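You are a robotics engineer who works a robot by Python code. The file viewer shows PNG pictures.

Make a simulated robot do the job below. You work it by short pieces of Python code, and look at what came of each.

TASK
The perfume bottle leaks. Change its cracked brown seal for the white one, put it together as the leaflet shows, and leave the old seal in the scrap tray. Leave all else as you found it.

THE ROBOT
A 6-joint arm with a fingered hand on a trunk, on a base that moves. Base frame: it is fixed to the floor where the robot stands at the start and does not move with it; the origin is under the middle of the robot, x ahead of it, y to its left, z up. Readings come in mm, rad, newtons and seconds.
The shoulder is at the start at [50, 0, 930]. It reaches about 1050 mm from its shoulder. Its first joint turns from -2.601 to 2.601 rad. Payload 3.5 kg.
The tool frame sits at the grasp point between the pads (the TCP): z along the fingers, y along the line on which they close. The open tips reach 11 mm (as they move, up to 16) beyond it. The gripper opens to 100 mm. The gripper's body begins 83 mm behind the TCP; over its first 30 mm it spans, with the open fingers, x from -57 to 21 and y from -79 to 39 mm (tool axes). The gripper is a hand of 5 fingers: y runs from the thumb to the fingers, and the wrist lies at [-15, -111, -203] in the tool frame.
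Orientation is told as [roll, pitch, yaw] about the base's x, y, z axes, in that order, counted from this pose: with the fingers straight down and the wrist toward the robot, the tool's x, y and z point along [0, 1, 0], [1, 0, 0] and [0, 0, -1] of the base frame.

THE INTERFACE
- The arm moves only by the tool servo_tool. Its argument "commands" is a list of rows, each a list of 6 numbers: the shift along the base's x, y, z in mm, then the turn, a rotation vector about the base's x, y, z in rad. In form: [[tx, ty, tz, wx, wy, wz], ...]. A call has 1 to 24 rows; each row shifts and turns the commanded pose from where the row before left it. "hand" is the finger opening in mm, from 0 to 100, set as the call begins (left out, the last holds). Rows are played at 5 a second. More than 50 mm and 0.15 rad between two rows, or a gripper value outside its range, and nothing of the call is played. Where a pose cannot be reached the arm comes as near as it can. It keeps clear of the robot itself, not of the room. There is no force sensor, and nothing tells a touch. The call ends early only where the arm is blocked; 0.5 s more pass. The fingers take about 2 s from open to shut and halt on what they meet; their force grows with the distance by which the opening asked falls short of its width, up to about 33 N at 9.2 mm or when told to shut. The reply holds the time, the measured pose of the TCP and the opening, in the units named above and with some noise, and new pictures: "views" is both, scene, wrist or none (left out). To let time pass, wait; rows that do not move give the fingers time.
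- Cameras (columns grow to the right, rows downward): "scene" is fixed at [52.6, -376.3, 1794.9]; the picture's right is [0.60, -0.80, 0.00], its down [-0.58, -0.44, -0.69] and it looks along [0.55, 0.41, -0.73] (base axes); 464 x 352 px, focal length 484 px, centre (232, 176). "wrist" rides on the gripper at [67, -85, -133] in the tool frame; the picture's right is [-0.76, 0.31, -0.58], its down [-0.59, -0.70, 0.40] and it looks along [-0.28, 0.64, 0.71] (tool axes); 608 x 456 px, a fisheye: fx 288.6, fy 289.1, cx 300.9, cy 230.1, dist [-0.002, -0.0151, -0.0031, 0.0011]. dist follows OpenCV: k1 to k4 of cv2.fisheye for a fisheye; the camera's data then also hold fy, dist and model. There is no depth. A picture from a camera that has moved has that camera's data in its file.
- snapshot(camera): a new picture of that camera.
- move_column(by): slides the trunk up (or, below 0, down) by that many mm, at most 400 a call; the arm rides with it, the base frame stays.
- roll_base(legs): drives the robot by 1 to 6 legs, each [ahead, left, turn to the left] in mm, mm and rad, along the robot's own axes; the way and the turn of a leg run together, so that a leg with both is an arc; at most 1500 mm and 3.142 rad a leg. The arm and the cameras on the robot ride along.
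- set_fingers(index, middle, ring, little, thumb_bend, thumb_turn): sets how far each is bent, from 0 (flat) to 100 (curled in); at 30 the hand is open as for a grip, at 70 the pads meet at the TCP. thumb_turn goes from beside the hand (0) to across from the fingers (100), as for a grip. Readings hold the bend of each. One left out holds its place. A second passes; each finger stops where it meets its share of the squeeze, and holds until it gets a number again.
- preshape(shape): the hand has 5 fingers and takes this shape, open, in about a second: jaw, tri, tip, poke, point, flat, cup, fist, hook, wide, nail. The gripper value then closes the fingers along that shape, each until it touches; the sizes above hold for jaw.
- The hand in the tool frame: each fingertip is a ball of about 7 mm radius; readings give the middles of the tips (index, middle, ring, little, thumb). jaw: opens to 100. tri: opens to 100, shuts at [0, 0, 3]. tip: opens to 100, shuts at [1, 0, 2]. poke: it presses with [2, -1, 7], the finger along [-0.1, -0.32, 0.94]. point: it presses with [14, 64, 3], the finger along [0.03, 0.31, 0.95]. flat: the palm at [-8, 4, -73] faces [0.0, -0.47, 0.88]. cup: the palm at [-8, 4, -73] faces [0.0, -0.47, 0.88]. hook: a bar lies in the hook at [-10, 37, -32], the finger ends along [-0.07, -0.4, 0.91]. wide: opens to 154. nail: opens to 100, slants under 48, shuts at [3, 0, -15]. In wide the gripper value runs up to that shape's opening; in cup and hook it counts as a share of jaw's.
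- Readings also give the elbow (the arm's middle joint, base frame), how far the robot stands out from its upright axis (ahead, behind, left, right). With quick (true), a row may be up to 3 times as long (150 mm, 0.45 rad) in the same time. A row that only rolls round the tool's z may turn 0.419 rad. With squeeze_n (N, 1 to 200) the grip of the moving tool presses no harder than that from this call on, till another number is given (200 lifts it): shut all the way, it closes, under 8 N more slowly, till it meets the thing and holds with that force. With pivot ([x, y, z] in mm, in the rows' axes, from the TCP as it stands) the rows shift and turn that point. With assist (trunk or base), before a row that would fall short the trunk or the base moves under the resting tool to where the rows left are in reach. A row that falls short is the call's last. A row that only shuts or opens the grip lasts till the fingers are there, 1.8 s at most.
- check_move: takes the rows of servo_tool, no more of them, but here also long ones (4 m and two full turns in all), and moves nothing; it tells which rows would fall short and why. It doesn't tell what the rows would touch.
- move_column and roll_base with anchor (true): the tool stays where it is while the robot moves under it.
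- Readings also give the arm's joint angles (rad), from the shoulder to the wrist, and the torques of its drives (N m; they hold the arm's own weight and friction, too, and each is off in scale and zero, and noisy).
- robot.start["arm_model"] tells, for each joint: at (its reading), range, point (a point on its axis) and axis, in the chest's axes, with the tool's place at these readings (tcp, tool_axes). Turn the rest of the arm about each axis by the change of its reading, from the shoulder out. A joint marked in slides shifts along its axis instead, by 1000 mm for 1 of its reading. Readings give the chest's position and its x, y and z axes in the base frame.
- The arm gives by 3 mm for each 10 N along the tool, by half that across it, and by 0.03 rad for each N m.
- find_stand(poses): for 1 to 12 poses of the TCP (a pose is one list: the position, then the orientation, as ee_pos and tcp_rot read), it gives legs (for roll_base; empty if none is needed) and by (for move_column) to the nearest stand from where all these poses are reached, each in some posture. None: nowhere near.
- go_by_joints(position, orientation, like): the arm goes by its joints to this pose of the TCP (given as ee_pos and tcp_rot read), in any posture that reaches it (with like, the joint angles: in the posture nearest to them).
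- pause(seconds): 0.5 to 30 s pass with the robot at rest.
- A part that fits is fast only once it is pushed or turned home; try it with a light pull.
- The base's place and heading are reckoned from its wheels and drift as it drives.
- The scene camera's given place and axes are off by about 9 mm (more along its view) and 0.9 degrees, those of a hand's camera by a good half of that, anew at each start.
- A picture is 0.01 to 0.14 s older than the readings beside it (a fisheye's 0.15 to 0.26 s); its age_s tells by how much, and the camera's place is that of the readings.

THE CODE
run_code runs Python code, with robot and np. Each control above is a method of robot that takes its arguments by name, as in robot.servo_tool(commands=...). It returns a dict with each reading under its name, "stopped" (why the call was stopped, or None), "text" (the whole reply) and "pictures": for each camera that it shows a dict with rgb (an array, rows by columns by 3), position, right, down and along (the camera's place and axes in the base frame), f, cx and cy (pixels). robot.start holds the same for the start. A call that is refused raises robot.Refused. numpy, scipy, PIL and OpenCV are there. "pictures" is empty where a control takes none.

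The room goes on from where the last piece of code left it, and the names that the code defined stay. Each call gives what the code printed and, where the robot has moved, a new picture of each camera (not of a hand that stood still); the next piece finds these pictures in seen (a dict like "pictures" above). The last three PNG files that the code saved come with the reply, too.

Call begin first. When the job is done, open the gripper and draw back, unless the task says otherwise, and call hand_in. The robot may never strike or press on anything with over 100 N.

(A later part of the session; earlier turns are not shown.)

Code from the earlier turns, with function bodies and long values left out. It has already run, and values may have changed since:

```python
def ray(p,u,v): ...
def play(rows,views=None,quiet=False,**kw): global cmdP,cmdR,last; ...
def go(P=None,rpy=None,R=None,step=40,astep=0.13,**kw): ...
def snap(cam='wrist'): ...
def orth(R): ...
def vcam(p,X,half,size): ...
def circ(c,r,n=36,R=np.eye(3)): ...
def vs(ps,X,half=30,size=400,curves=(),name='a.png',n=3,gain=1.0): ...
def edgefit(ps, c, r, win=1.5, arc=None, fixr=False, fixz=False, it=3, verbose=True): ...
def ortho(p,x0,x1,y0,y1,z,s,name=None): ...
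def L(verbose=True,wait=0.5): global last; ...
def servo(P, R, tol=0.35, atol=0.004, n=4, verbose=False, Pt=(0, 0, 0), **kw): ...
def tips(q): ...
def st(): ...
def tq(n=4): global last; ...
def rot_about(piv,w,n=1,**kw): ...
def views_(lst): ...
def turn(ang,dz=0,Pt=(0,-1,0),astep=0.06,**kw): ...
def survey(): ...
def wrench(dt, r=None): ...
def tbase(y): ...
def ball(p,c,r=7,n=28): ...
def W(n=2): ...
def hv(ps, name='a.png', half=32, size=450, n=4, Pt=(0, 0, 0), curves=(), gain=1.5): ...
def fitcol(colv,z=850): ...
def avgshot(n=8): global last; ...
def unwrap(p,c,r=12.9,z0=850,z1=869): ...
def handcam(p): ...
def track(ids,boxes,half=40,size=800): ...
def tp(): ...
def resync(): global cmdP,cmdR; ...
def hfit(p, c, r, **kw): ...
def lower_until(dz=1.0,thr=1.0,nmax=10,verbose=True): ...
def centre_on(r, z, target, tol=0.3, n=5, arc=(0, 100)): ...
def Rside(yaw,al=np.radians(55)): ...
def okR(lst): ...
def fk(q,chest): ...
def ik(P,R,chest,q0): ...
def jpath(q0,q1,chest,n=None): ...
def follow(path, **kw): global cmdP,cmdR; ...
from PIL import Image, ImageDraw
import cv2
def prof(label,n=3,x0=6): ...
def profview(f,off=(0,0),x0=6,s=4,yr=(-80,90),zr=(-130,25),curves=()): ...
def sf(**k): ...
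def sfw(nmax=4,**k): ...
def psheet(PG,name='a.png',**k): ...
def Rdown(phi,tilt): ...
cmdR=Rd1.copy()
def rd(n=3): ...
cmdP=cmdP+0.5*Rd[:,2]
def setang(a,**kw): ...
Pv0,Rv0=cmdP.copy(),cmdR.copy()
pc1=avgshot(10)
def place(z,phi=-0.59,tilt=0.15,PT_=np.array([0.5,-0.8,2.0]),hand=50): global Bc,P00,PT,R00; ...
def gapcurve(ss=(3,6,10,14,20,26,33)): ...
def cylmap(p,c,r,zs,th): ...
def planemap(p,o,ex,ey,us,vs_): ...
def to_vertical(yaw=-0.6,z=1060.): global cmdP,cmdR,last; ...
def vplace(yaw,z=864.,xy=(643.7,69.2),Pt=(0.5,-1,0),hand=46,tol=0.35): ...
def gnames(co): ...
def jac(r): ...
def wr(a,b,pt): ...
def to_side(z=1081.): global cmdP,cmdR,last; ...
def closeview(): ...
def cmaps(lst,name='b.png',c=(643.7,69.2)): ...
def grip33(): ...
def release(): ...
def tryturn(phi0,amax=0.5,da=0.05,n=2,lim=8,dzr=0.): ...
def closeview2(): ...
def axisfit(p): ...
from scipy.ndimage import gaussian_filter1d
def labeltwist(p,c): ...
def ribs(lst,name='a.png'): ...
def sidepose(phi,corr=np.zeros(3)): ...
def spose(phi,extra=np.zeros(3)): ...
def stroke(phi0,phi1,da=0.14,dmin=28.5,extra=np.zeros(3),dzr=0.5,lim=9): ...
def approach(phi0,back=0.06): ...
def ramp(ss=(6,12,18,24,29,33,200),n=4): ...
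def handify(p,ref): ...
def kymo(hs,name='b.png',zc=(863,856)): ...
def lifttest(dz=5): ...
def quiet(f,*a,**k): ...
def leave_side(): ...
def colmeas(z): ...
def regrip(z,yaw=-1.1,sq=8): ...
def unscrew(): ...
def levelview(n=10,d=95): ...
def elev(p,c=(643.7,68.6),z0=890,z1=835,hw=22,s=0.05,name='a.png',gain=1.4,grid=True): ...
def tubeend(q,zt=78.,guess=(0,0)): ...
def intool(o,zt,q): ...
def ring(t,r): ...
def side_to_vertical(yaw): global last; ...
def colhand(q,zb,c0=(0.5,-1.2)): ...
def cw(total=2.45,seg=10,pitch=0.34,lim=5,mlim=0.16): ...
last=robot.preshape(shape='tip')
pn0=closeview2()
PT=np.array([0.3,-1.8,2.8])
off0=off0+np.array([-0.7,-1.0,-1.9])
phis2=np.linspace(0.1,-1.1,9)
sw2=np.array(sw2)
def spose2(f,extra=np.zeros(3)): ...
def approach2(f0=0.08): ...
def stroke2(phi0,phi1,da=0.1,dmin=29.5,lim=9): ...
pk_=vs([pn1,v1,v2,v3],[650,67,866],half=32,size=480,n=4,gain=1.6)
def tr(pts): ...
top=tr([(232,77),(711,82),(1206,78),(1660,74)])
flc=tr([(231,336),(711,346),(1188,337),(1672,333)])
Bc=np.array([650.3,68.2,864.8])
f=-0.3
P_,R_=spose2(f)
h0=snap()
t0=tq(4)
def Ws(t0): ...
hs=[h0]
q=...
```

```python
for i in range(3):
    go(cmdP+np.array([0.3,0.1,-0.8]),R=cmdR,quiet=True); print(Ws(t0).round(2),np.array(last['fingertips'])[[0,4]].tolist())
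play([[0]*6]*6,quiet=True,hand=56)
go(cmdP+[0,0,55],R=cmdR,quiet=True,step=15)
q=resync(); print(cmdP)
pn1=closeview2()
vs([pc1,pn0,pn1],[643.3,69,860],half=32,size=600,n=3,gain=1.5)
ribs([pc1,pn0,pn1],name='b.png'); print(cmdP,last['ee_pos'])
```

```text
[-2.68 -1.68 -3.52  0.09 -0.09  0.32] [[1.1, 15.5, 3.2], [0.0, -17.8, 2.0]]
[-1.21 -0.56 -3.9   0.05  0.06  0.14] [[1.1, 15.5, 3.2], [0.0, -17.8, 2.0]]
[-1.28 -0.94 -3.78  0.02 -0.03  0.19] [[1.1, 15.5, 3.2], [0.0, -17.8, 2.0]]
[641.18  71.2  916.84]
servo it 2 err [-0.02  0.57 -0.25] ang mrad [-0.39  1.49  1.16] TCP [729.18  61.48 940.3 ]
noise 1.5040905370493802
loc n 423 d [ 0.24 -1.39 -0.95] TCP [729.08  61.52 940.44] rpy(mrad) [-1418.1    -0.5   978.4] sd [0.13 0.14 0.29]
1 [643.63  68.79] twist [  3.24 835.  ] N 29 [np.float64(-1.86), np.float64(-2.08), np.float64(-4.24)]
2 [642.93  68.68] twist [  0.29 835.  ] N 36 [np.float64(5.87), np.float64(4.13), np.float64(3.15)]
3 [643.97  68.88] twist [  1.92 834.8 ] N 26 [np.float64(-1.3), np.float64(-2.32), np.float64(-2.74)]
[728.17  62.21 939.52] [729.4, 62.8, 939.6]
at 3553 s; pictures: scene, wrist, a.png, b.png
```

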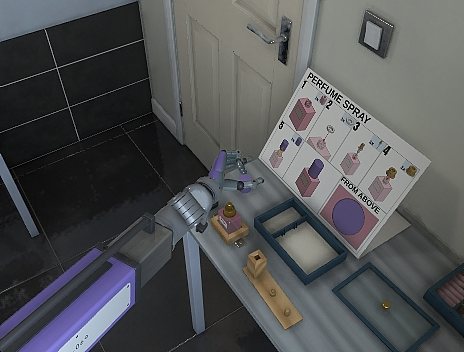

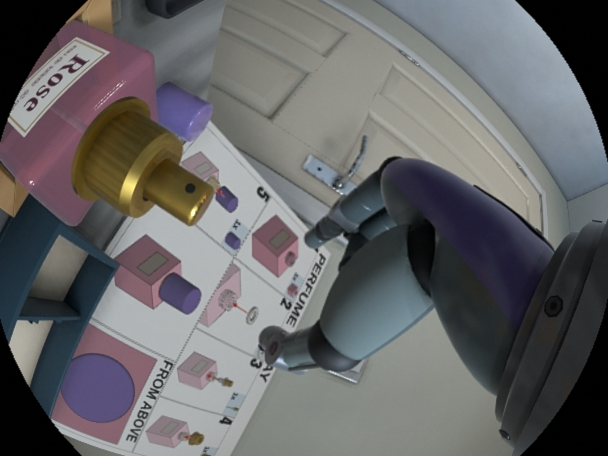

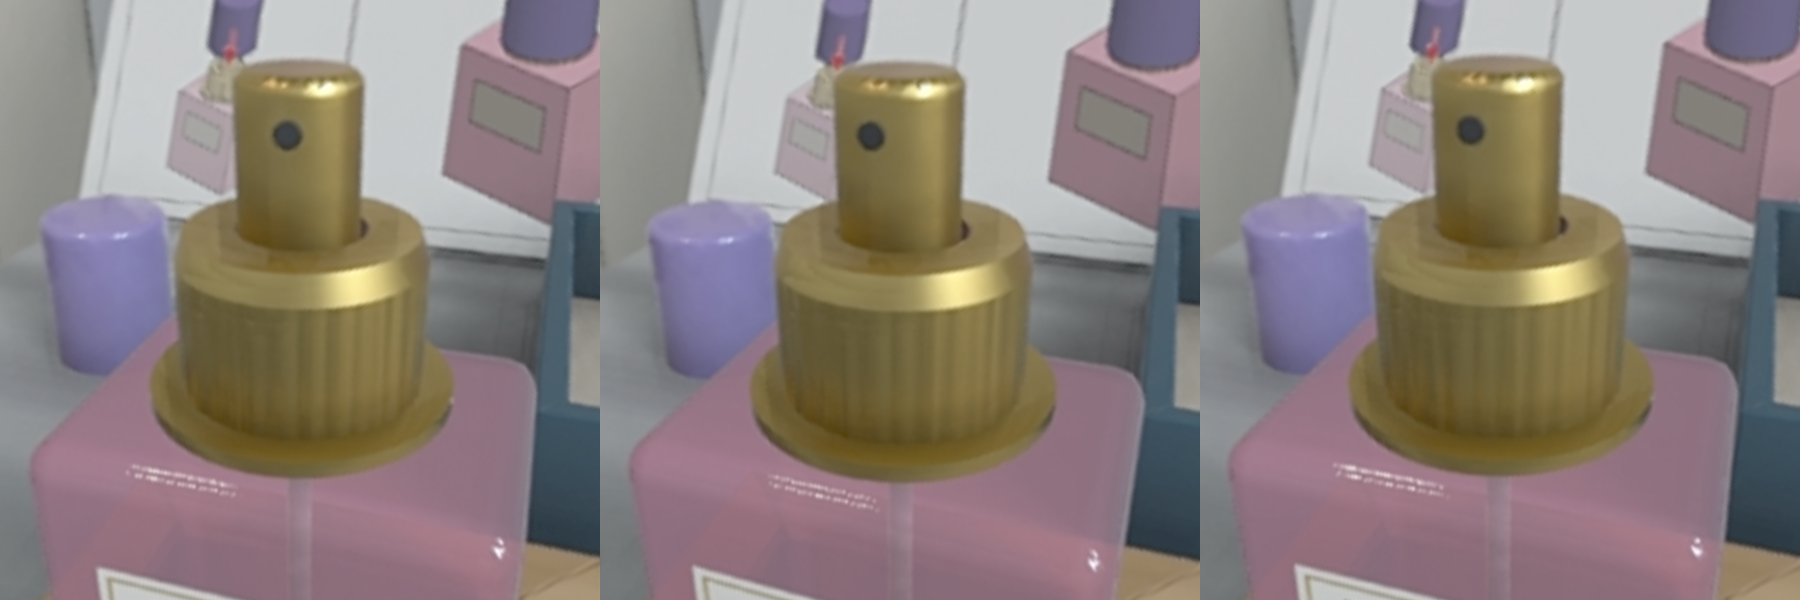

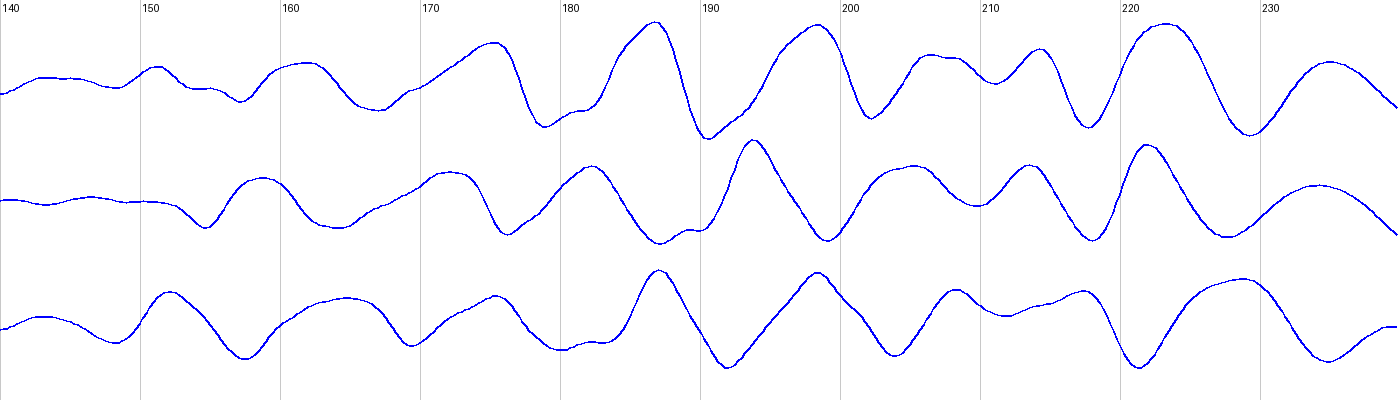

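```python
def getready(f0=0.08,raise_=22):
    global off0
    go(Pv0+[0,0,18],R=Rv0,quiet=True,astep=0.08,hand=56)
    q=L(verbose=False); d=cmdP-q['P']; print('offset',d.round(1)); assert np.linalg.norm(d)<5
    P_,R_=spose2(f0+0.07)
    go(P_+[0,0,55],R=R_,quiet=True,astep=0.1); go(P_+[0,0,1],R=R_,quiet=True,step=12)
    for it in range(3):
        follow([spose2(f0)])
        qs=[L(verbose=False) for k in range(4)]
        e=np.mean([Bc-(q['P']+q['R']@PT) for q in qs],0)
        print('collar in tool',np.mean([q['R'].T@(Bc-q['P']) for q in qs],0).round(2),'want',PT)
        if np.linalg.norm(e[:2])<0.6 and abs(e[2])<1.0 or it==2: break
        off0=off0+0.8*e; follow([spose2(f0+0.07)])
Bc=np.array([643.5,68.9,862.0]); PT=np.array([0.3,-1.8,0.3])
getready()
ramp((6,12,18,24))
h0=snap(); vs([h0],Bc,half=35,size=600,gain=1.5)
```

```text
offset [-1.7  0.2 -1. ]
collar in tool [ 1.07 -2.39 -1.17] want [ 0.3 -1.8  0.3]
collar in tool [ 0.65 -2.23  1.6 ] want [ 0.3 -1.8  0.3]
collar in tool [-0.13 -1.23  0.11] want [ 0.3 -1.8  0.3]
[(6, 36.6, 27.0), (12, 35.4, 17.6), (18, 34.1, 16.8), (24, 33.9, 16.1)] [[1.5, 14.2, 3.1], [0.4, -19.7, 2.5]]
at 3580 s; pictures: scene, wrist, a.png
```

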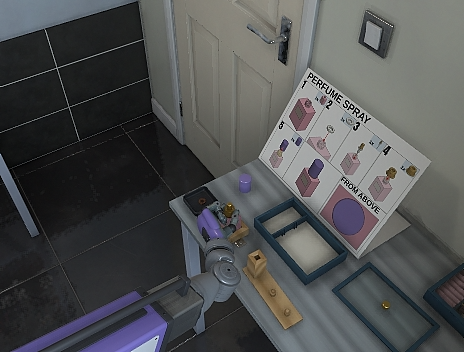

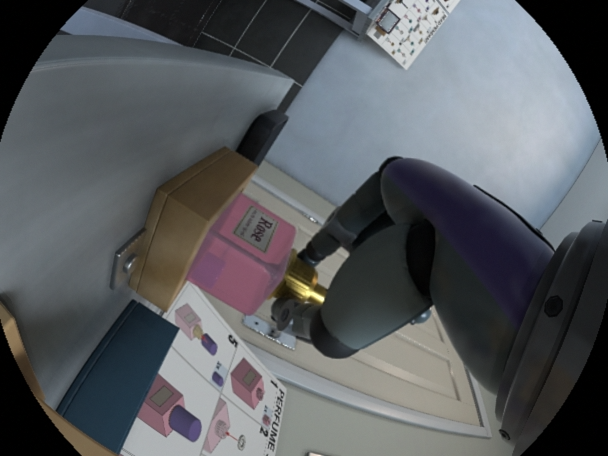

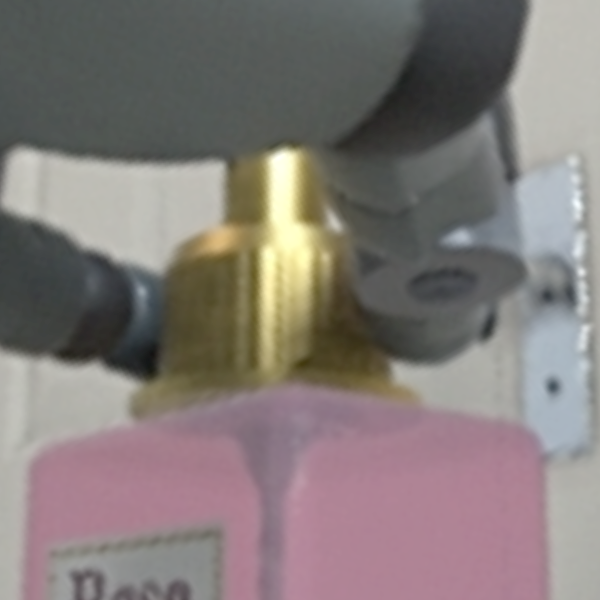

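```python
def Tm(n=3):
    return np.mean([np.array(robot.snapshot(camera='wrist').get('fingertips',last['fingertips'])) for k in range(n)],0)
def stroke3(phi0,phi1,da=0.04,dd=1.6,flim=3.5):
    hs=[snap()]; n_=int(np.ceil(abs(phi1-phi0)/da)); ds=[]
    def meas(f_):
        rs=[robot.pause(seconds=0.5) for k in range(3)]
        T=np.mean([r['fingertips'] for r in rs],0); t=np.mean([r['joint torques'] for r in rs],0)
        a=dict(t=t,q=np.array(last['joint angles']),ch=np.array(last['chest position']))
        bt=np.array([np.interp(f_,phis2[::-1],sw2[::-1,j]) for j in range(7)])
        w=wr(a,dict(t=bt),Bc); return T,np.linalg.norm(T[0]-T[4]),np.r_[cmdR.T@w[:3],w[5]]
    T,d0,w0=meas(phi0); print('start',d0.round(1),w0.round(2))
    for f_ in np.linspace(phi0,phi1,n_+1)[1:]:
        follow([spose2(f_,np.array([0,0,0.34*(f_-phi0)]))])
        T,d,w=meas(f_); hs.append(snap())
        print(round(f_,2),d.round(1),T[[0,4]].round(1).tolist(),'F tool,Mz',w.round(2))
        if d<min(d0-dd,31.8) or abs(w[2])>flim or np.linalg.norm(w[:3])>9: print('halt'); break
    return hs
for s in (29,200):
    play([[0]*6]*4,quiet=True,hand=0,squeeze_n=s); r=robot.pause(seconds=1.0); T=np.array(r['fingertips']); print(s,np.linalg.norm(T[0]-T[4]).round(1),T[[0,4]].tolist())
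hs=stroke3(0.08,-0.28)
release()
kymo(hs); vs(hs,Bc,half=24,size=380,n=5,gain=1.5)
```

```text
29 33.4 [[1.5, 14.2, 3.1], [1.8, -19.2, 2.9]]
200 33.6 [[0.3, 15.6, 3.0], [0.5, -18.0, 3.2]]
start 33.6 [ 0.19  1.59  0.26 -0.14]
0.04 33.8 [[1.0, 15.8, 3.2], [0.5, -18.0, 3.2]] F tool,Mz [ 0.02  0.9   0.55 -0.04]
-0.0 33.8 [[1.0, 15.8, 3.2], [0.5, -18.0, 3.2]] F tool,Mz [ 2.13  1.19  1.28 -0.06]
-0.04 33.8 [[1.0, 15.8, 3.2], [0.5, -18.0, 3.2]] F tool,Mz [ 2.54  2.24 -0.72 -0.36]
-0.08 32.8 [[1.8, 14.8, 2.9], [0.5, -18.0, 3.2]] F tool,Mz [ 0.97  0.8  -0.92 -0.24]
-0.12 33.7 [[1.8, 14.8, 2.9], [-0.3, -18.8, 3.4]] F tool,Mz [ 0.33  0.96 -0.97 -0.23]
-0.16 33.7 [[1.8, 14.8, 2.9], [-0.3, -18.8, 3.4]] F tool,Mz [ 2.89 -0.49 -0.69 -0.16]
-0.2 33.7 [[1.8, 14.8, 2.9], [-0.3, -18.8, 3.4]] F tool,Mz [ 3.17  0.23  0.55 -0.25]
-0.24 33.7 [[1.8, 14.8, 2.9], [-0.3, -18.8, 3.4]] F tool,Mz [ 3.94  0.69 -0.8  -0.21]
-0.28 33.7 [[1.8, 14.8, 2.9], [-0.3, -18.8, 3.4]] F tool,Mz [ 3.74  0.21  0.11 -0.13]
at 3609 s; pictures: scene, wrist, b.png, a.png
```

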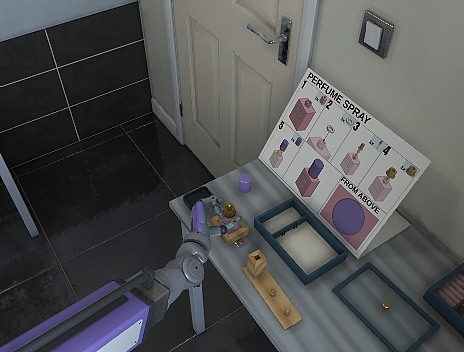

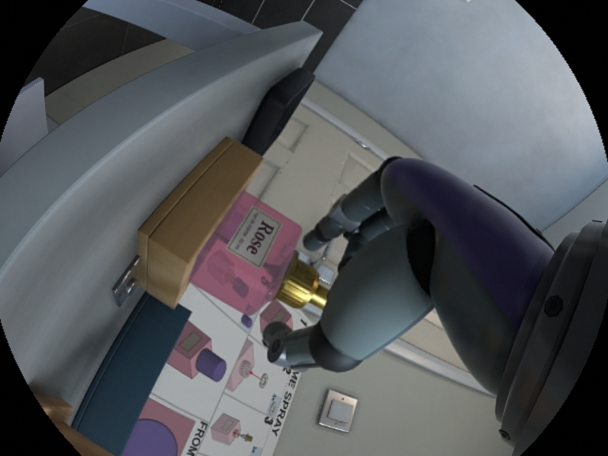

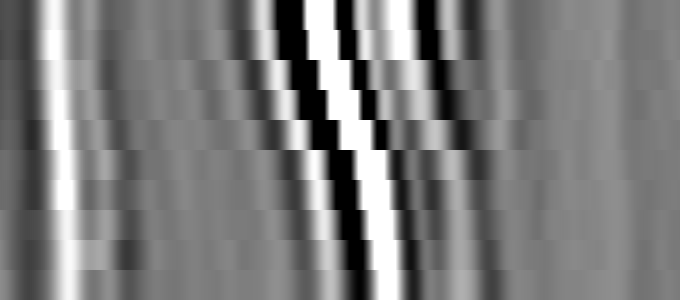

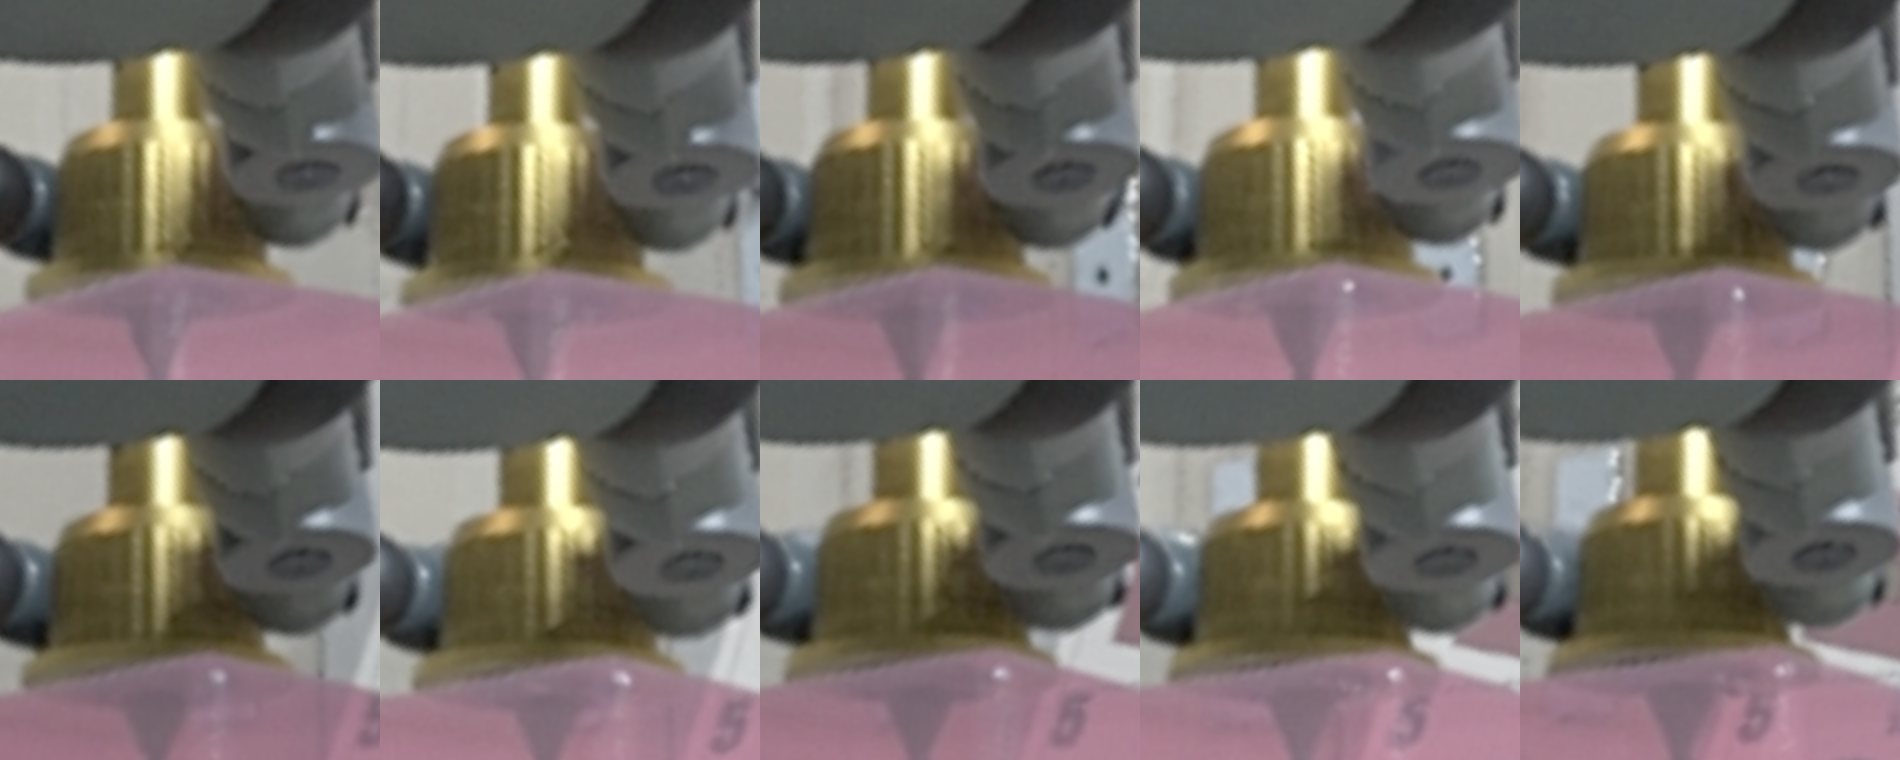

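```python
go(cmdP+[0,0,55],R=cmdR,quiet=True,step=15)
pn2=closeview2()
vs([pc1,pn1,pn2],[643.3,69,860],half=32,size=600,n=3,gain=1.5)
ribs([pc1,pn0,pn1,pn2],name='b.png'); print(cmdP,last['ee_pos'])
```

```text
servo it 2 err [-0.21  0.2  -0.45] ang mrad [-1.59 -1.34  3.83] TCP [729.37  61.85 940.49]
noise 3.8392768631081067
loc n 409 d [ 0.72 -0.76 -1.67] TCP [729.33  61.8  940.35] rpy(mrad) [-1416.      0.1   975.8] sd [0.16 0.27 0.34]
1 [643.63  68.79] twist [  3.24 835.  ] N 29 [np.float64(-1.86), np.float64(-2.08), np.float64(-4.24)]
2 [642.93  68.68] twist [  0.29 835.  ] N 36 [np.float64(5.87), np.float64(4.13), np.float64(3.15)]
3 [643.97  68.88] twist [  1.92 834.8 ] N 26 [np.float64(-1.3), np.float64(-2.32), np.float64(-2.74)]
4 [643.28  69.1 ] twist [  1.21 834.9 ] N 26 [np.float64(-1.15), np.float64(-1.97), np.float64(-2.56)]
[727.98  60.5  939.25] [728.3, 62.4, 940.8]
at 3621 s; pictures: scene, wrist, a.png, b.png
```

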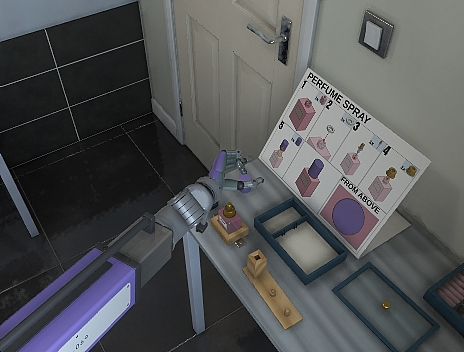

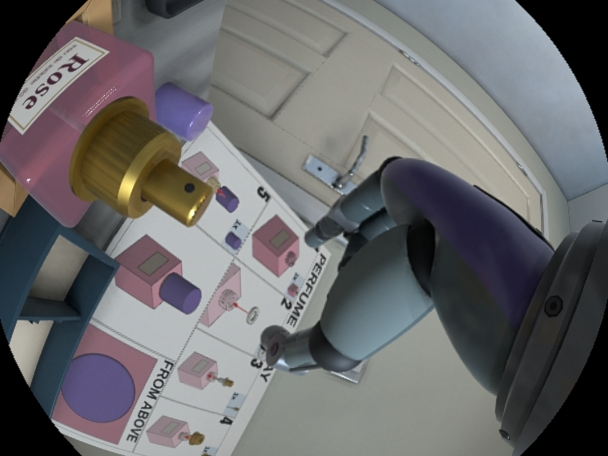

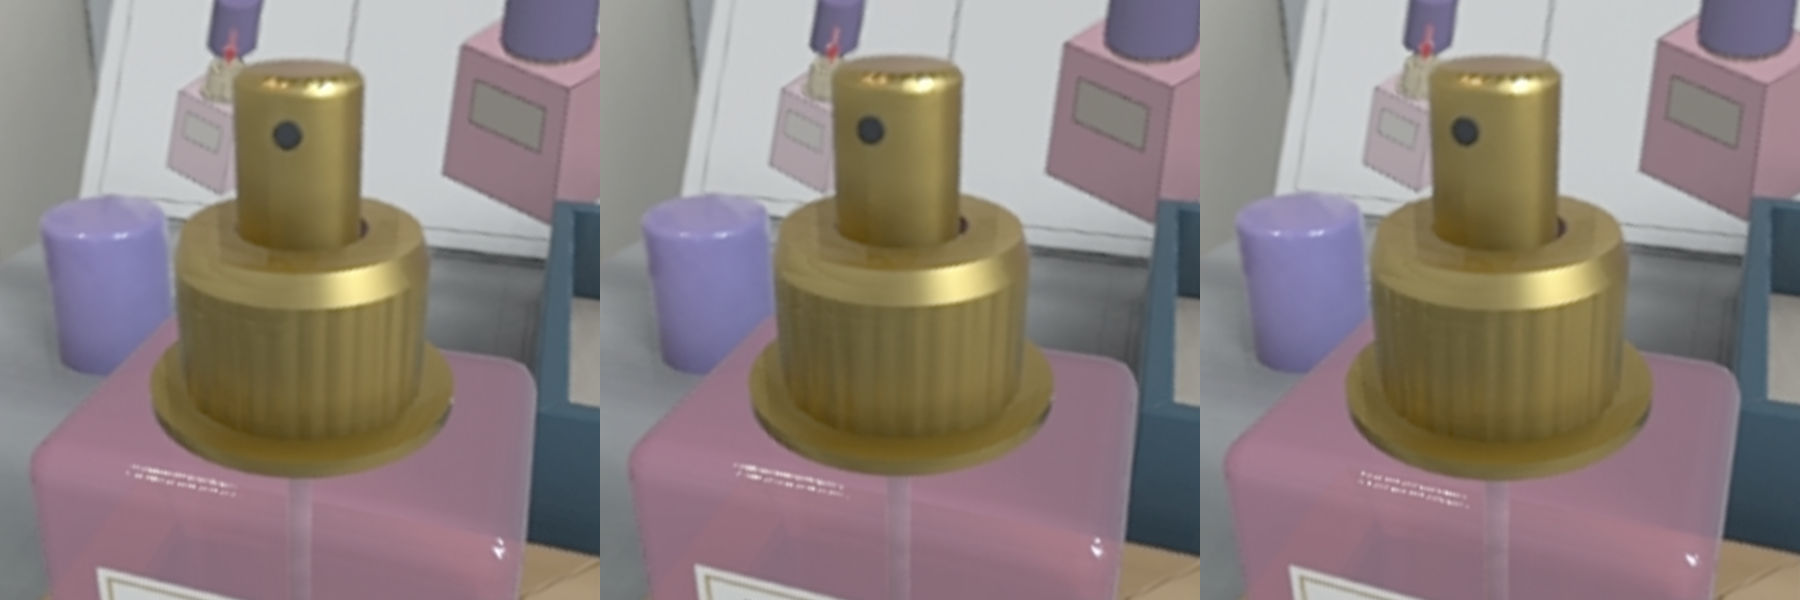

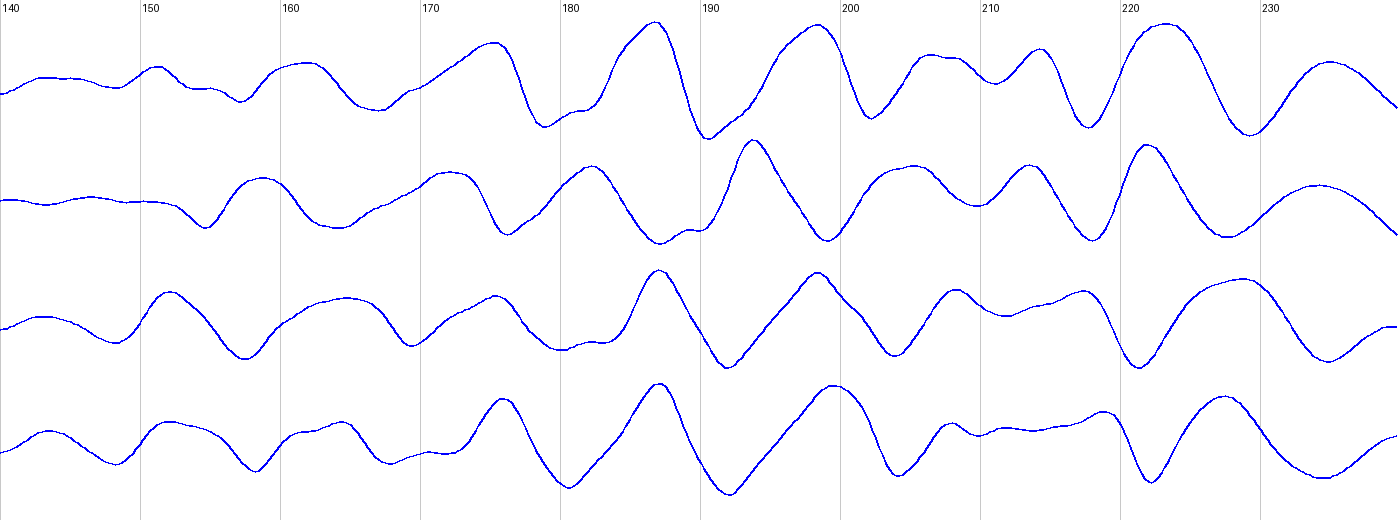

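```python
Bc=np.array([643.3,69.0,862.0]); PT=np.array([0.3,-1.8,0.2])
getready()
ramp((6,12,18,24,29,200))
hs=stroke3(0.08,-0.8,da=0.05)
release()
kymo(hs); vs(hs[::2],Bc,half=24,size=380,n=5,gain=1.5)
```

```text
offset [-2.  -0.6  0.4]
collar in tool [ 0.88 -2.32  2.26] want [ 0.3 -1.8  0.2]
collar in tool [-0.66 -2.29 -1.24] want [ 0.3 -1.8  0.2]
collar in tool [ 0.57 -1.96  0.8 ] want [ 0.3 -1.8  0.2]
[(6, 36.1, 24.9), (12, 34.1, 24.0), (18, 34.3, 16.2), (24, 34.3, 14.4), (29, 33.6, 18.8), (200, 33.8, 17.9)] [[1.0, 15.1, 3.5], [1.6, -18.7, 2.9]]
start 33.8 [ 2.05  1.32 -1.88 -0.12]
0.03 33.1 [[0.9, 14.4, 3.3], [1.6, -18.7, 2.9]] F tool,Mz [ 0.95  1.55 -0.8  -0.05]
-0.02 32.5 [[0.9, 14.4, 3.3], [-0.2, -18.1, 3.1]] F tool,Mz [ 1.08  0.16 -1.53 -0.19]
-0.07 30.7 [[0.9, 14.4, 3.3], [-0.1, -16.3, 2.8]] F tool,Mz [ 3.21 -0.32 -2.73 -0.17]
halt
at 3664 s; pictures: scene, wrist, b.png, a.png
```

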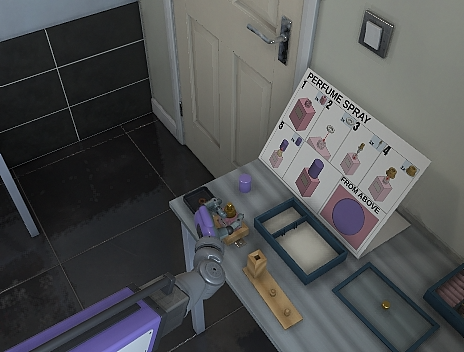

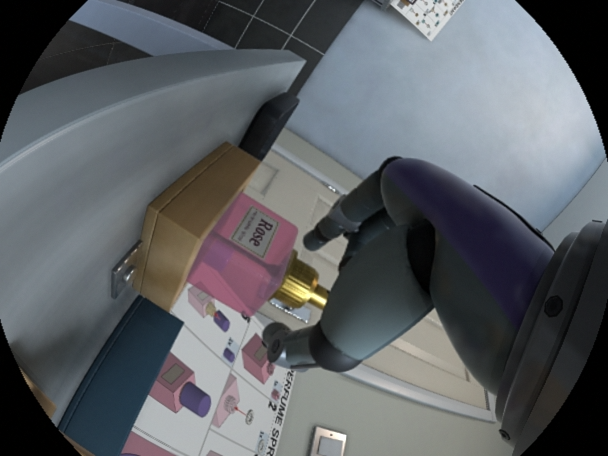

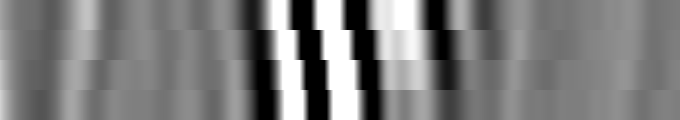

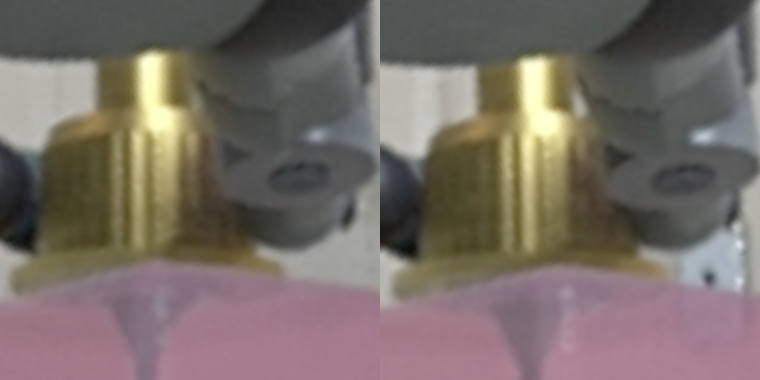

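```python
def meas3(f_):
    rs=[robot.pause(seconds=0.5) for k in range(3)]
    T=np.mean([r['fingertips'] for r in rs],0); t=np.mean([r['joint torques'] for r in rs],0)
    a=dict(t=t,q=np.array(last['joint angles']),ch=np.array(last['chest position']))
    bt=np.array([np.interp(f_,phis2[::-1],sw2[::-1,j]) for j in range(7)])
    w=wr(a,dict(t=bt),Bc); return T,np.linalg.norm(T[0]-T[4]),np.r_[cmdR.T@w[:3],w[5]]
def pumpline(p):
    # pump head's centre in a hand-fixed plane (tool y=-1.8): tool z of it, and its width
    hp=handcam(p); zs=np.arange(-22,22,0.1); xs=np.arange(-14.5,-11,0.25)
    m=planemap(hp,np.array([0,1.8,0.]),np.array([0,0,-1.]),np.array([1.,0,0]),zs,xs)
    return zs,m
PT=np.array([0.3,-1.8,0.9])
follow([spose2(0.15)]); follow([spose2(0.08)])
qs=[L(verbose=False) for k in range(4)]
print('collar in tool',np.mean([q['R'].T@(Bc-q['P']) for q in qs],0).round(2),'want',PT)
print('free',meas3(0.08)[2].round(2))
ramp((6,12,18,24,29,200))
print('grip',meas3(0.08)[1:])
h0=snap(); vs([h0],Bc,half=24,size=380,gain=1.5)
```

```text
collar in tool [ 1.19 -1.34  0.37] want [ 0.3 -1.8  0.9]
free [ 0.14  0.3  -0.25 -0.09]
[(6, 37.0, 22.0), (12, 34.6, 22.5), (18, 34.9, 17.6), (24, 32.5, 14.6), (29, 32.0, 12.9), (200, 32.0, 12.9)] [[0.5, 13.3, 2.6], [1.2, -18.7, 2.9]]
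grip (np.float64(32.00906121709914), array([ 0.51,  0.91, -0.83,  0.01]))
at 3685 s; pictures: scene, wrist, a.png
```

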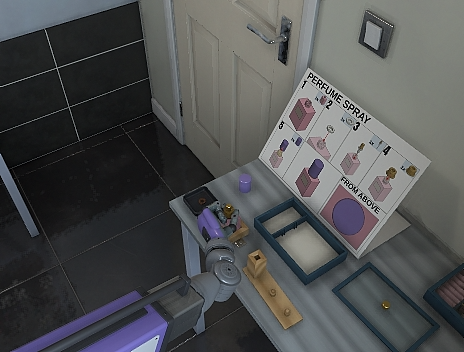

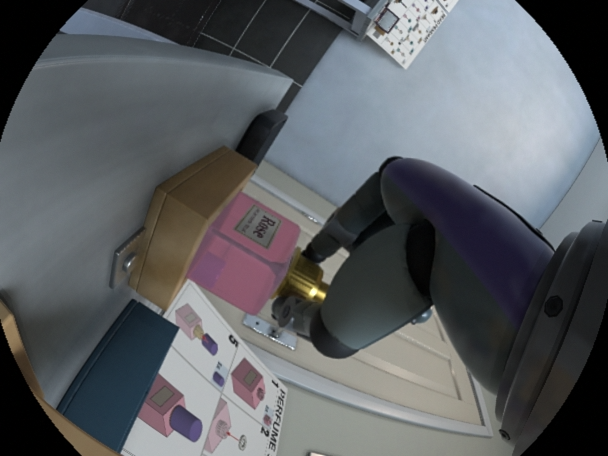

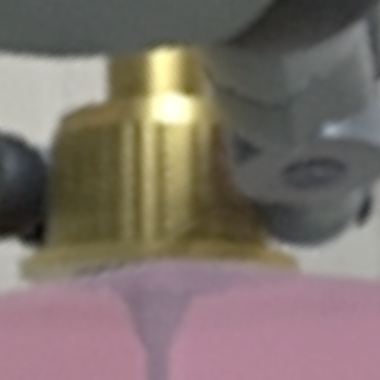

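```python
release()
h1=snap()
go(cmdP+[0,0,55],R=cmdR,quiet=True,step=15)
pn3=closeview2()
vs([pn2,pn3,h1],[643.3,69,860],half=32,size=600,n=3,gain=1.5)
ribs([pc1,pn0,pn1,pn2,pn3],name='b.png'); print(cmdP,last['ee_pos'])
```

```text
servo it 2 err [ 0.77  0.49 -0.18] ang mrad [-0.2   8.56  2.97] TCP [728.39  61.56 940.22]
noise 1.2565354153385413
loc n 441 d [ 1.48 -0.08 -1.43] TCP [728.48  61.96 940.24] rpy(mrad) [-1425.     -4.    975.6] sd [0.16 0.25 0.34]
1 [643.63  68.79] twist [  3.24 835.  ] N 29 [np.float64(-1.86), np.float64(-2.08), np.float64(-4.24)]
2 [642.93  68.68] twist [  0.29 835.  ] N 36 [np.float64(5.87), np.float64(4.13), np.float64(3.15)]
3 [643.97  68.88] twist [  1.92 834.8 ] N 26 [np.float64(-1.3), np.float64(-2.32), np.float64(-2.74)]
4 [643.28  69.1 ] twist [  1.21 834.9 ] N 26 [np.float64(-1.15), np.float64(-1.97), np.float64(-2.56)]
5 [642.7   70.07] twist [  2.23 834.9 ] N 27 [np.float64(0.18), np.float64(-0.95), np.float64(-1.66)]
[727.93  60.92 938.89] [726.3, 61.9, 941.3]
at 3703 s; pictures: scene, wrist, a.png, b.png
```

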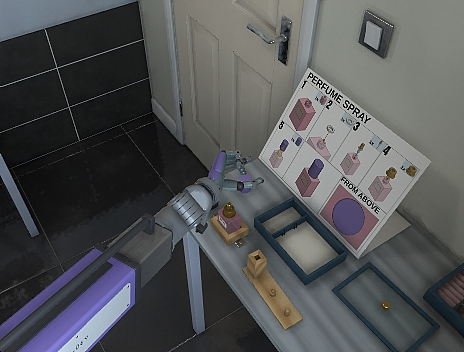

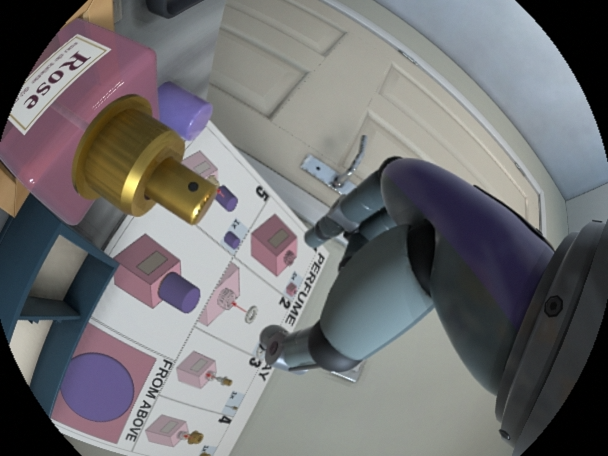

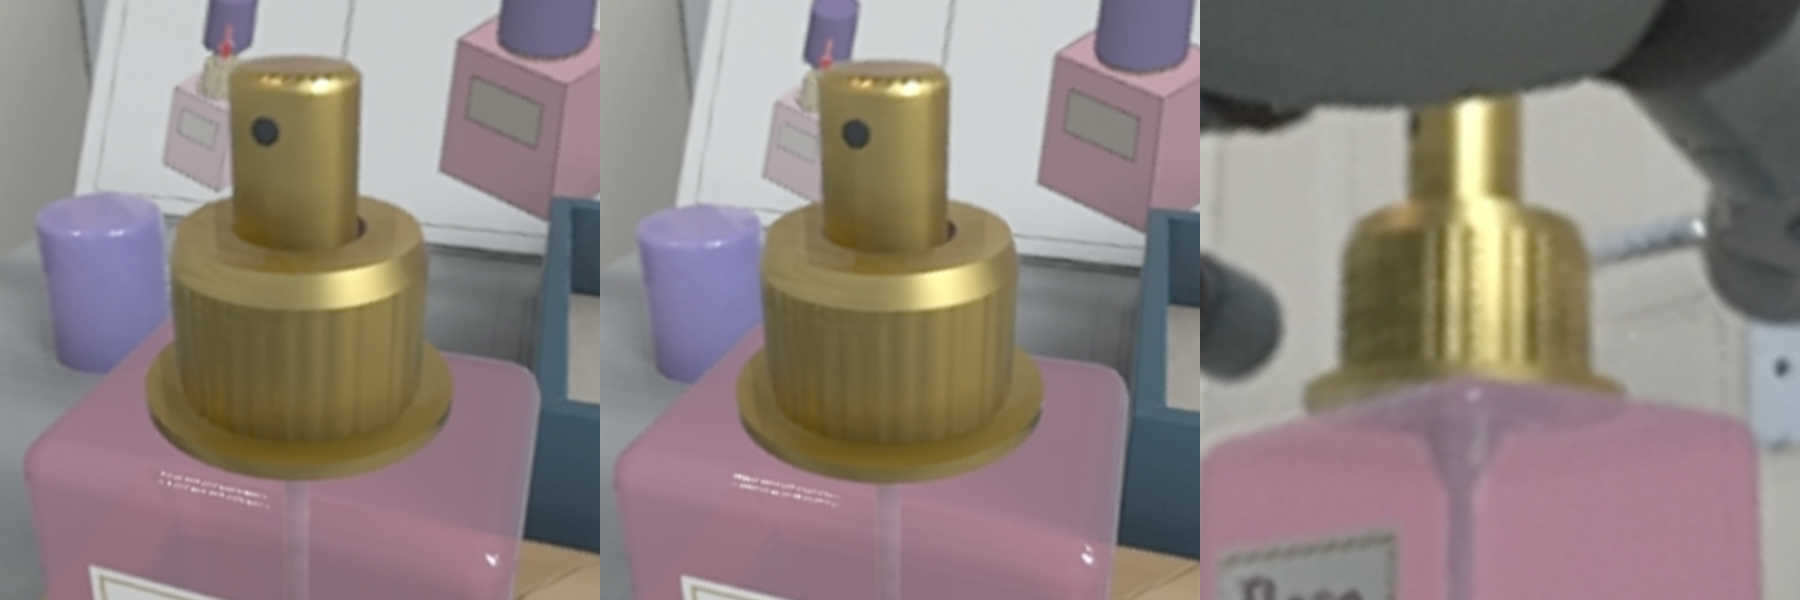

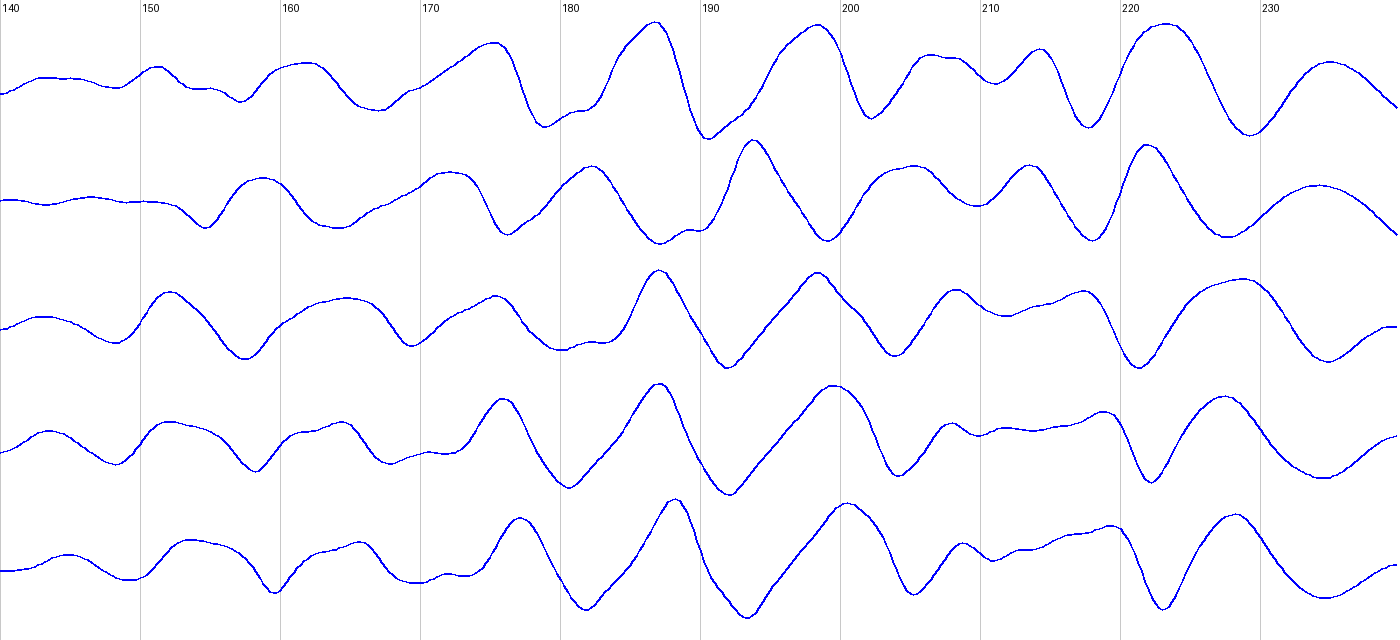

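```python
def colsil(p,x0=-1.0,x1=4.0,y0=-1.8):
    # collar wall silhouette in the hand frame -> (y,z) of its axis in tool axes
    hp=handcam(p); cam=np.array(hp['position']); c0=np.array([0,-y0,-1.0])
    dv=c0-cam; dv[0]=0; D=np.linalg.norm(dv); dv/=D; ex=np.array([0,dv[2],-dv[1]])
    us=np.arange(-20,20,0.1)
    m=planemap(hp,c0,ex,np.array([1.,0,0]),us,np.arange(x0,x1,0.5))
    y=(m[...,0]+m[...,1]-2*m[...,2])/(m.sum(2)+30); g=gaussian_filter1d(y.mean(0),3); 
    b=gaussian_filter1d(m[...,2].mean(0),2); d=np.gradient(b)
    def pk(sel,s):
        i=np.where(sel)[0]; j=i[np.argmax(s*d[i])]; w=np.clip(s*d[j-8:j+9],0,None)**2; return (us[j-8:j+9]*w).sum()/w.sum()
    ul=pk((us>-17)&(us<-9),-1); ur=pk((us>9)&(us<17),1)
    al,ar=np.arctan(ul/D),np.arctan(ur/D); rng=13.1/np.sin((ar-al)/2); a=(al+ar)/2
    c=cam+rng*(np.cos(a)*dv+np.sin(a)*ex)
    return np.array([-c[1],-c[2],(ul+ur)/2,ur-ul]),m
Bc=np.array([642.9,69.6,862.0]); PT=np.array([0.3,-1.8,1.2])
getready()
for i in range(5):
    q=L(verbose=False); r,m=colsil(q); print(r.round(2),(q['R'].T@(Bc-q['P'])).round(2))
Image.fromarray(np.clip(cv2.resize(m,None,fx=3,fy=12)*1.5,0,255).astype(np.uint8)).save('b.png')
```

```text
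offset [-0.8 -1.7 -2.1]
collar in tool [ 1.78 -2.06  2.42] want [ 0.3 -1.8  1.2]
collar in tool [ 0.56 -1.38  0.69] want [ 0.3 -1.8  1.2]
collar in tool [-0.46 -1.09  1.26] want [ 0.3 -1.8  1.2]
[-2.28 -0.5   0.39 26.55] [-0.36 -1.39  1.04]
[-2.26 -0.48  0.4  26.55] [-0.4  -1.51  1.64]
[-2.11 -0.15  0.35 26.48] [-0.95 -1.01  1.52]
[-2.31 -0.58  0.41 26.57] [-0.2  -1.43  1.13]
[-2.23 -0.44  0.41 26.54] [-0.21 -1.45  1.05]
at 3720 s; pictures: scene, wrist, b.png
```

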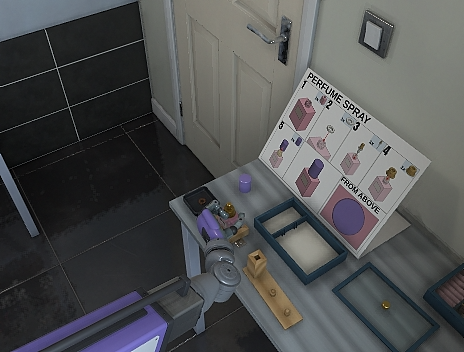

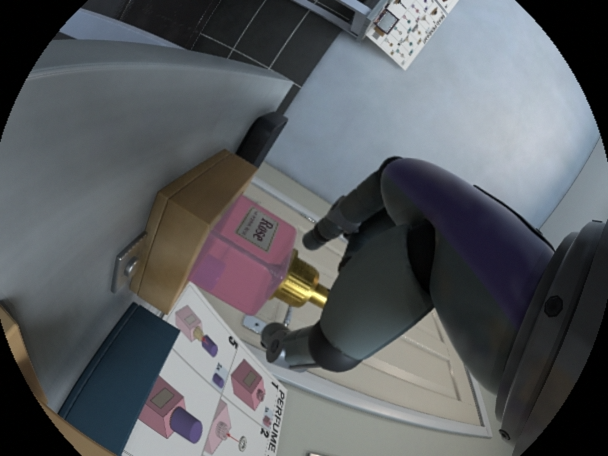

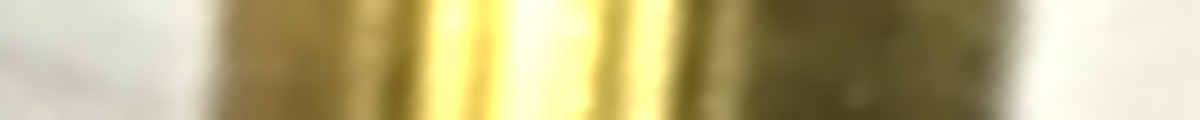

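```python
def stroke4(phi0,phi1,da=0.06,dmin=31.6,flim=3.2):
    hs=[snap()]; n_=int(np.ceil(abs(phi1-phi0)/da))
    def meas(f_):
        rs=[last,robot.pause(seconds=0.5)]
        T=np.mean([r['fingertips'] for r in rs],0); t=np.mean([r['joint torques'] for r in rs],0)
        a=dict(t=t,q=np.array(last['joint angles']),ch=np.array(last['chest position']))
        bt=np.array([np.interp(f_,phis2[::-1],sw2[::-1,j]) for j in range(7)])
        w=wr(a,dict(t=bt),Bc); return T,np.linalg.norm(T[0]-T[4]),np.r_[cmdR.T@w[:3],w[5]]
    T,d0,w0=meas(phi0); print('start',d0.round(1),w0.round(2))
    for f_ in np.linspace(phi0,phi1,n_+1)[1:]:
        follow([spose2(f_,np.array([0,0,0.34*(f_-phi0)]))])
        T,d,w=meas(f_); hs.append(snap())
        print(round(f_,2),d.round(1),T[[0,4]].round(1).tolist(),'F tool,Mz',w.round(2))
        if d<dmin or abs(w[2])>flim or np.linalg.norm(w[:3])>9: print('halt'); break
    return hs
def ramp2():
    play([[0]*6]*4,quiet=True,hand=32); out=[]
    for s in (6,12,20,28,200):
        play([[0]*6]*(10 if s<8 else 2),quiet=True,hand=0,squeeze_n=s)
        T=np.array(last['fingertips']); out.append((s,float(np.linalg.norm(T[0]-T[4]).round(1))))
    print(out,T[[0,4]].tolist())
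ramp2()
hs=stroke4(0.08,-1.0)
release()
kymo(hs); vs(hs[::2],Bc,half=24,size=380,n=5,gain=1.5)
```

```text
[(6, 36.7), (12, 35.1), (20, 34.7), (28, 34.1), (200, 33.7)] [[1.0, 16.2, 2.9], [0.4, -17.5, 1.5]]
start 33.7 [ 1.15  0.85 -0.55 -0.17]
0.02 33.7 [[1.0, 16.2, 2.9], [0.4, -17.5, 1.5]] F tool,Mz [ 0.66  0.16 -0.38 -0.04]
-0.03 33.1 [[1.3, 15.0, 3.2], [-0.8, -18.0, 2.6]] F tool,Mz [ 3.16  0.   -1.45 -0.09]
-0.09 33.5 [[1.3, 15.0, 3.2], [-0.5, -18.4, 3.7]] F tool,Mz [ 4.8   1.92 -1.99 -0.47]
-0.15 32.5 [[1.3, 15.0, 3.2], [-1.2, -17.4, 2.4]] F tool,Mz [ 5.51  1.88 -3.33 -0.6 ]
halt
at 3736 s; pictures: scene, wrist, b.png, a.png
```

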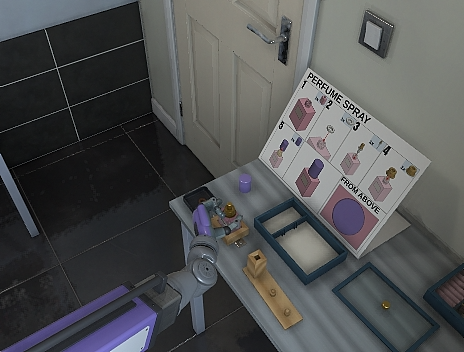

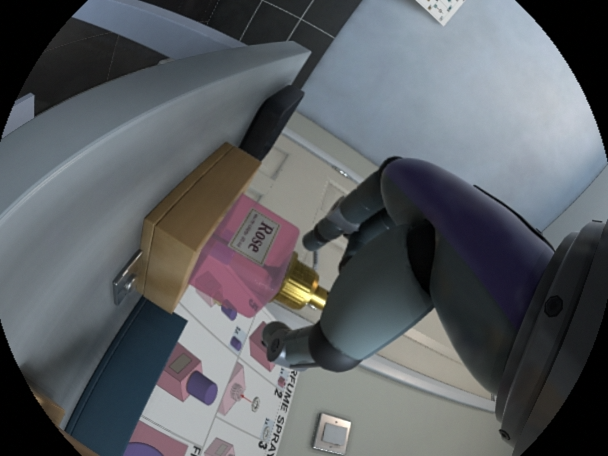

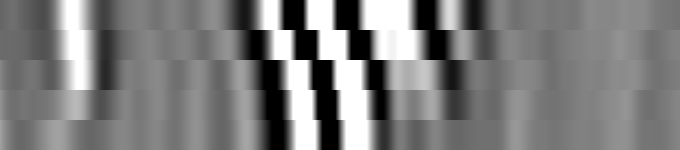

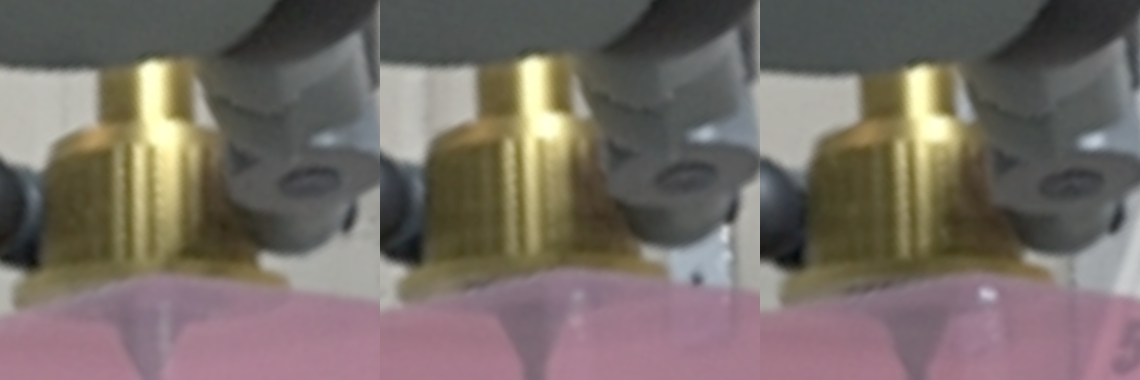

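```python
def aim(yz,f0=0.08,tol=0.35,n=6):
    global off0
    follow([spose2(f0+0.06)]); follow([spose2(f0)])
    for it in range(n):
        qs=[L(verbose=False,wait=0.5 if k==0 else 0) for k in range(3)]
        r=np.mean([colsil(q)[0] for q in qs],0); x=np.mean([(q['R'].T@(Bc-q['P']))[0] for q in qs])
        e=np.array([x-PT[0],r[0]-yz[0],r[1]-yz[1]]); print('aim err',e.round(2))
        if abs(e[2])<tol and abs(e[1])<0.6 and abs(e[0])<1.0 or it==n-1: break
        off0=off0+cmdR@(e*[0.5,0.6,0.6]); follow([spose2(f0)])
    return e
aim((-2.0,0.7))
ramp2()
hs=stroke4(0.08,-1.0)
release()
kymo(hs); vs(hs[::2],Bc,half=24,size=380,n=5,gain=1.5)
```

```text
aim err [-0.69 -0.81  0.85]
aim err [-0.19 -0.52 -0.42]
aim err [ 0.01 -0.51 -0.22]
[(6, 37.8), (12, 36.0), (20, 35.4), (28, 34.3), (200, 32.4)] [[1.7, 13.8, 2.7], [0.3, -18.6, 2.6]]
start 33.3 [ 0.02  0.67 -1.29 -0.11]
0.02 32.2 [[1.0, 13.6, 3.0], [0.3, -18.6, 2.6]] F tool,Mz [ 2.45 -0.6  -1.35 -0.07]
-0.03 32.2 [[1.0, 13.6, 3.0], [0.3, -18.6, 2.6]] F tool,Mz [ 4.12  0.36 -1.74 -0.23]
-0.09 30.8 [[1.0, 13.6, 3.0], [0.4, -17.2, 2.1]] F tool,Mz [ 3.83  0.28 -2.92 -0.32]
halt
at 3755 s; pictures: scene, wrist, b.png, a.png
```

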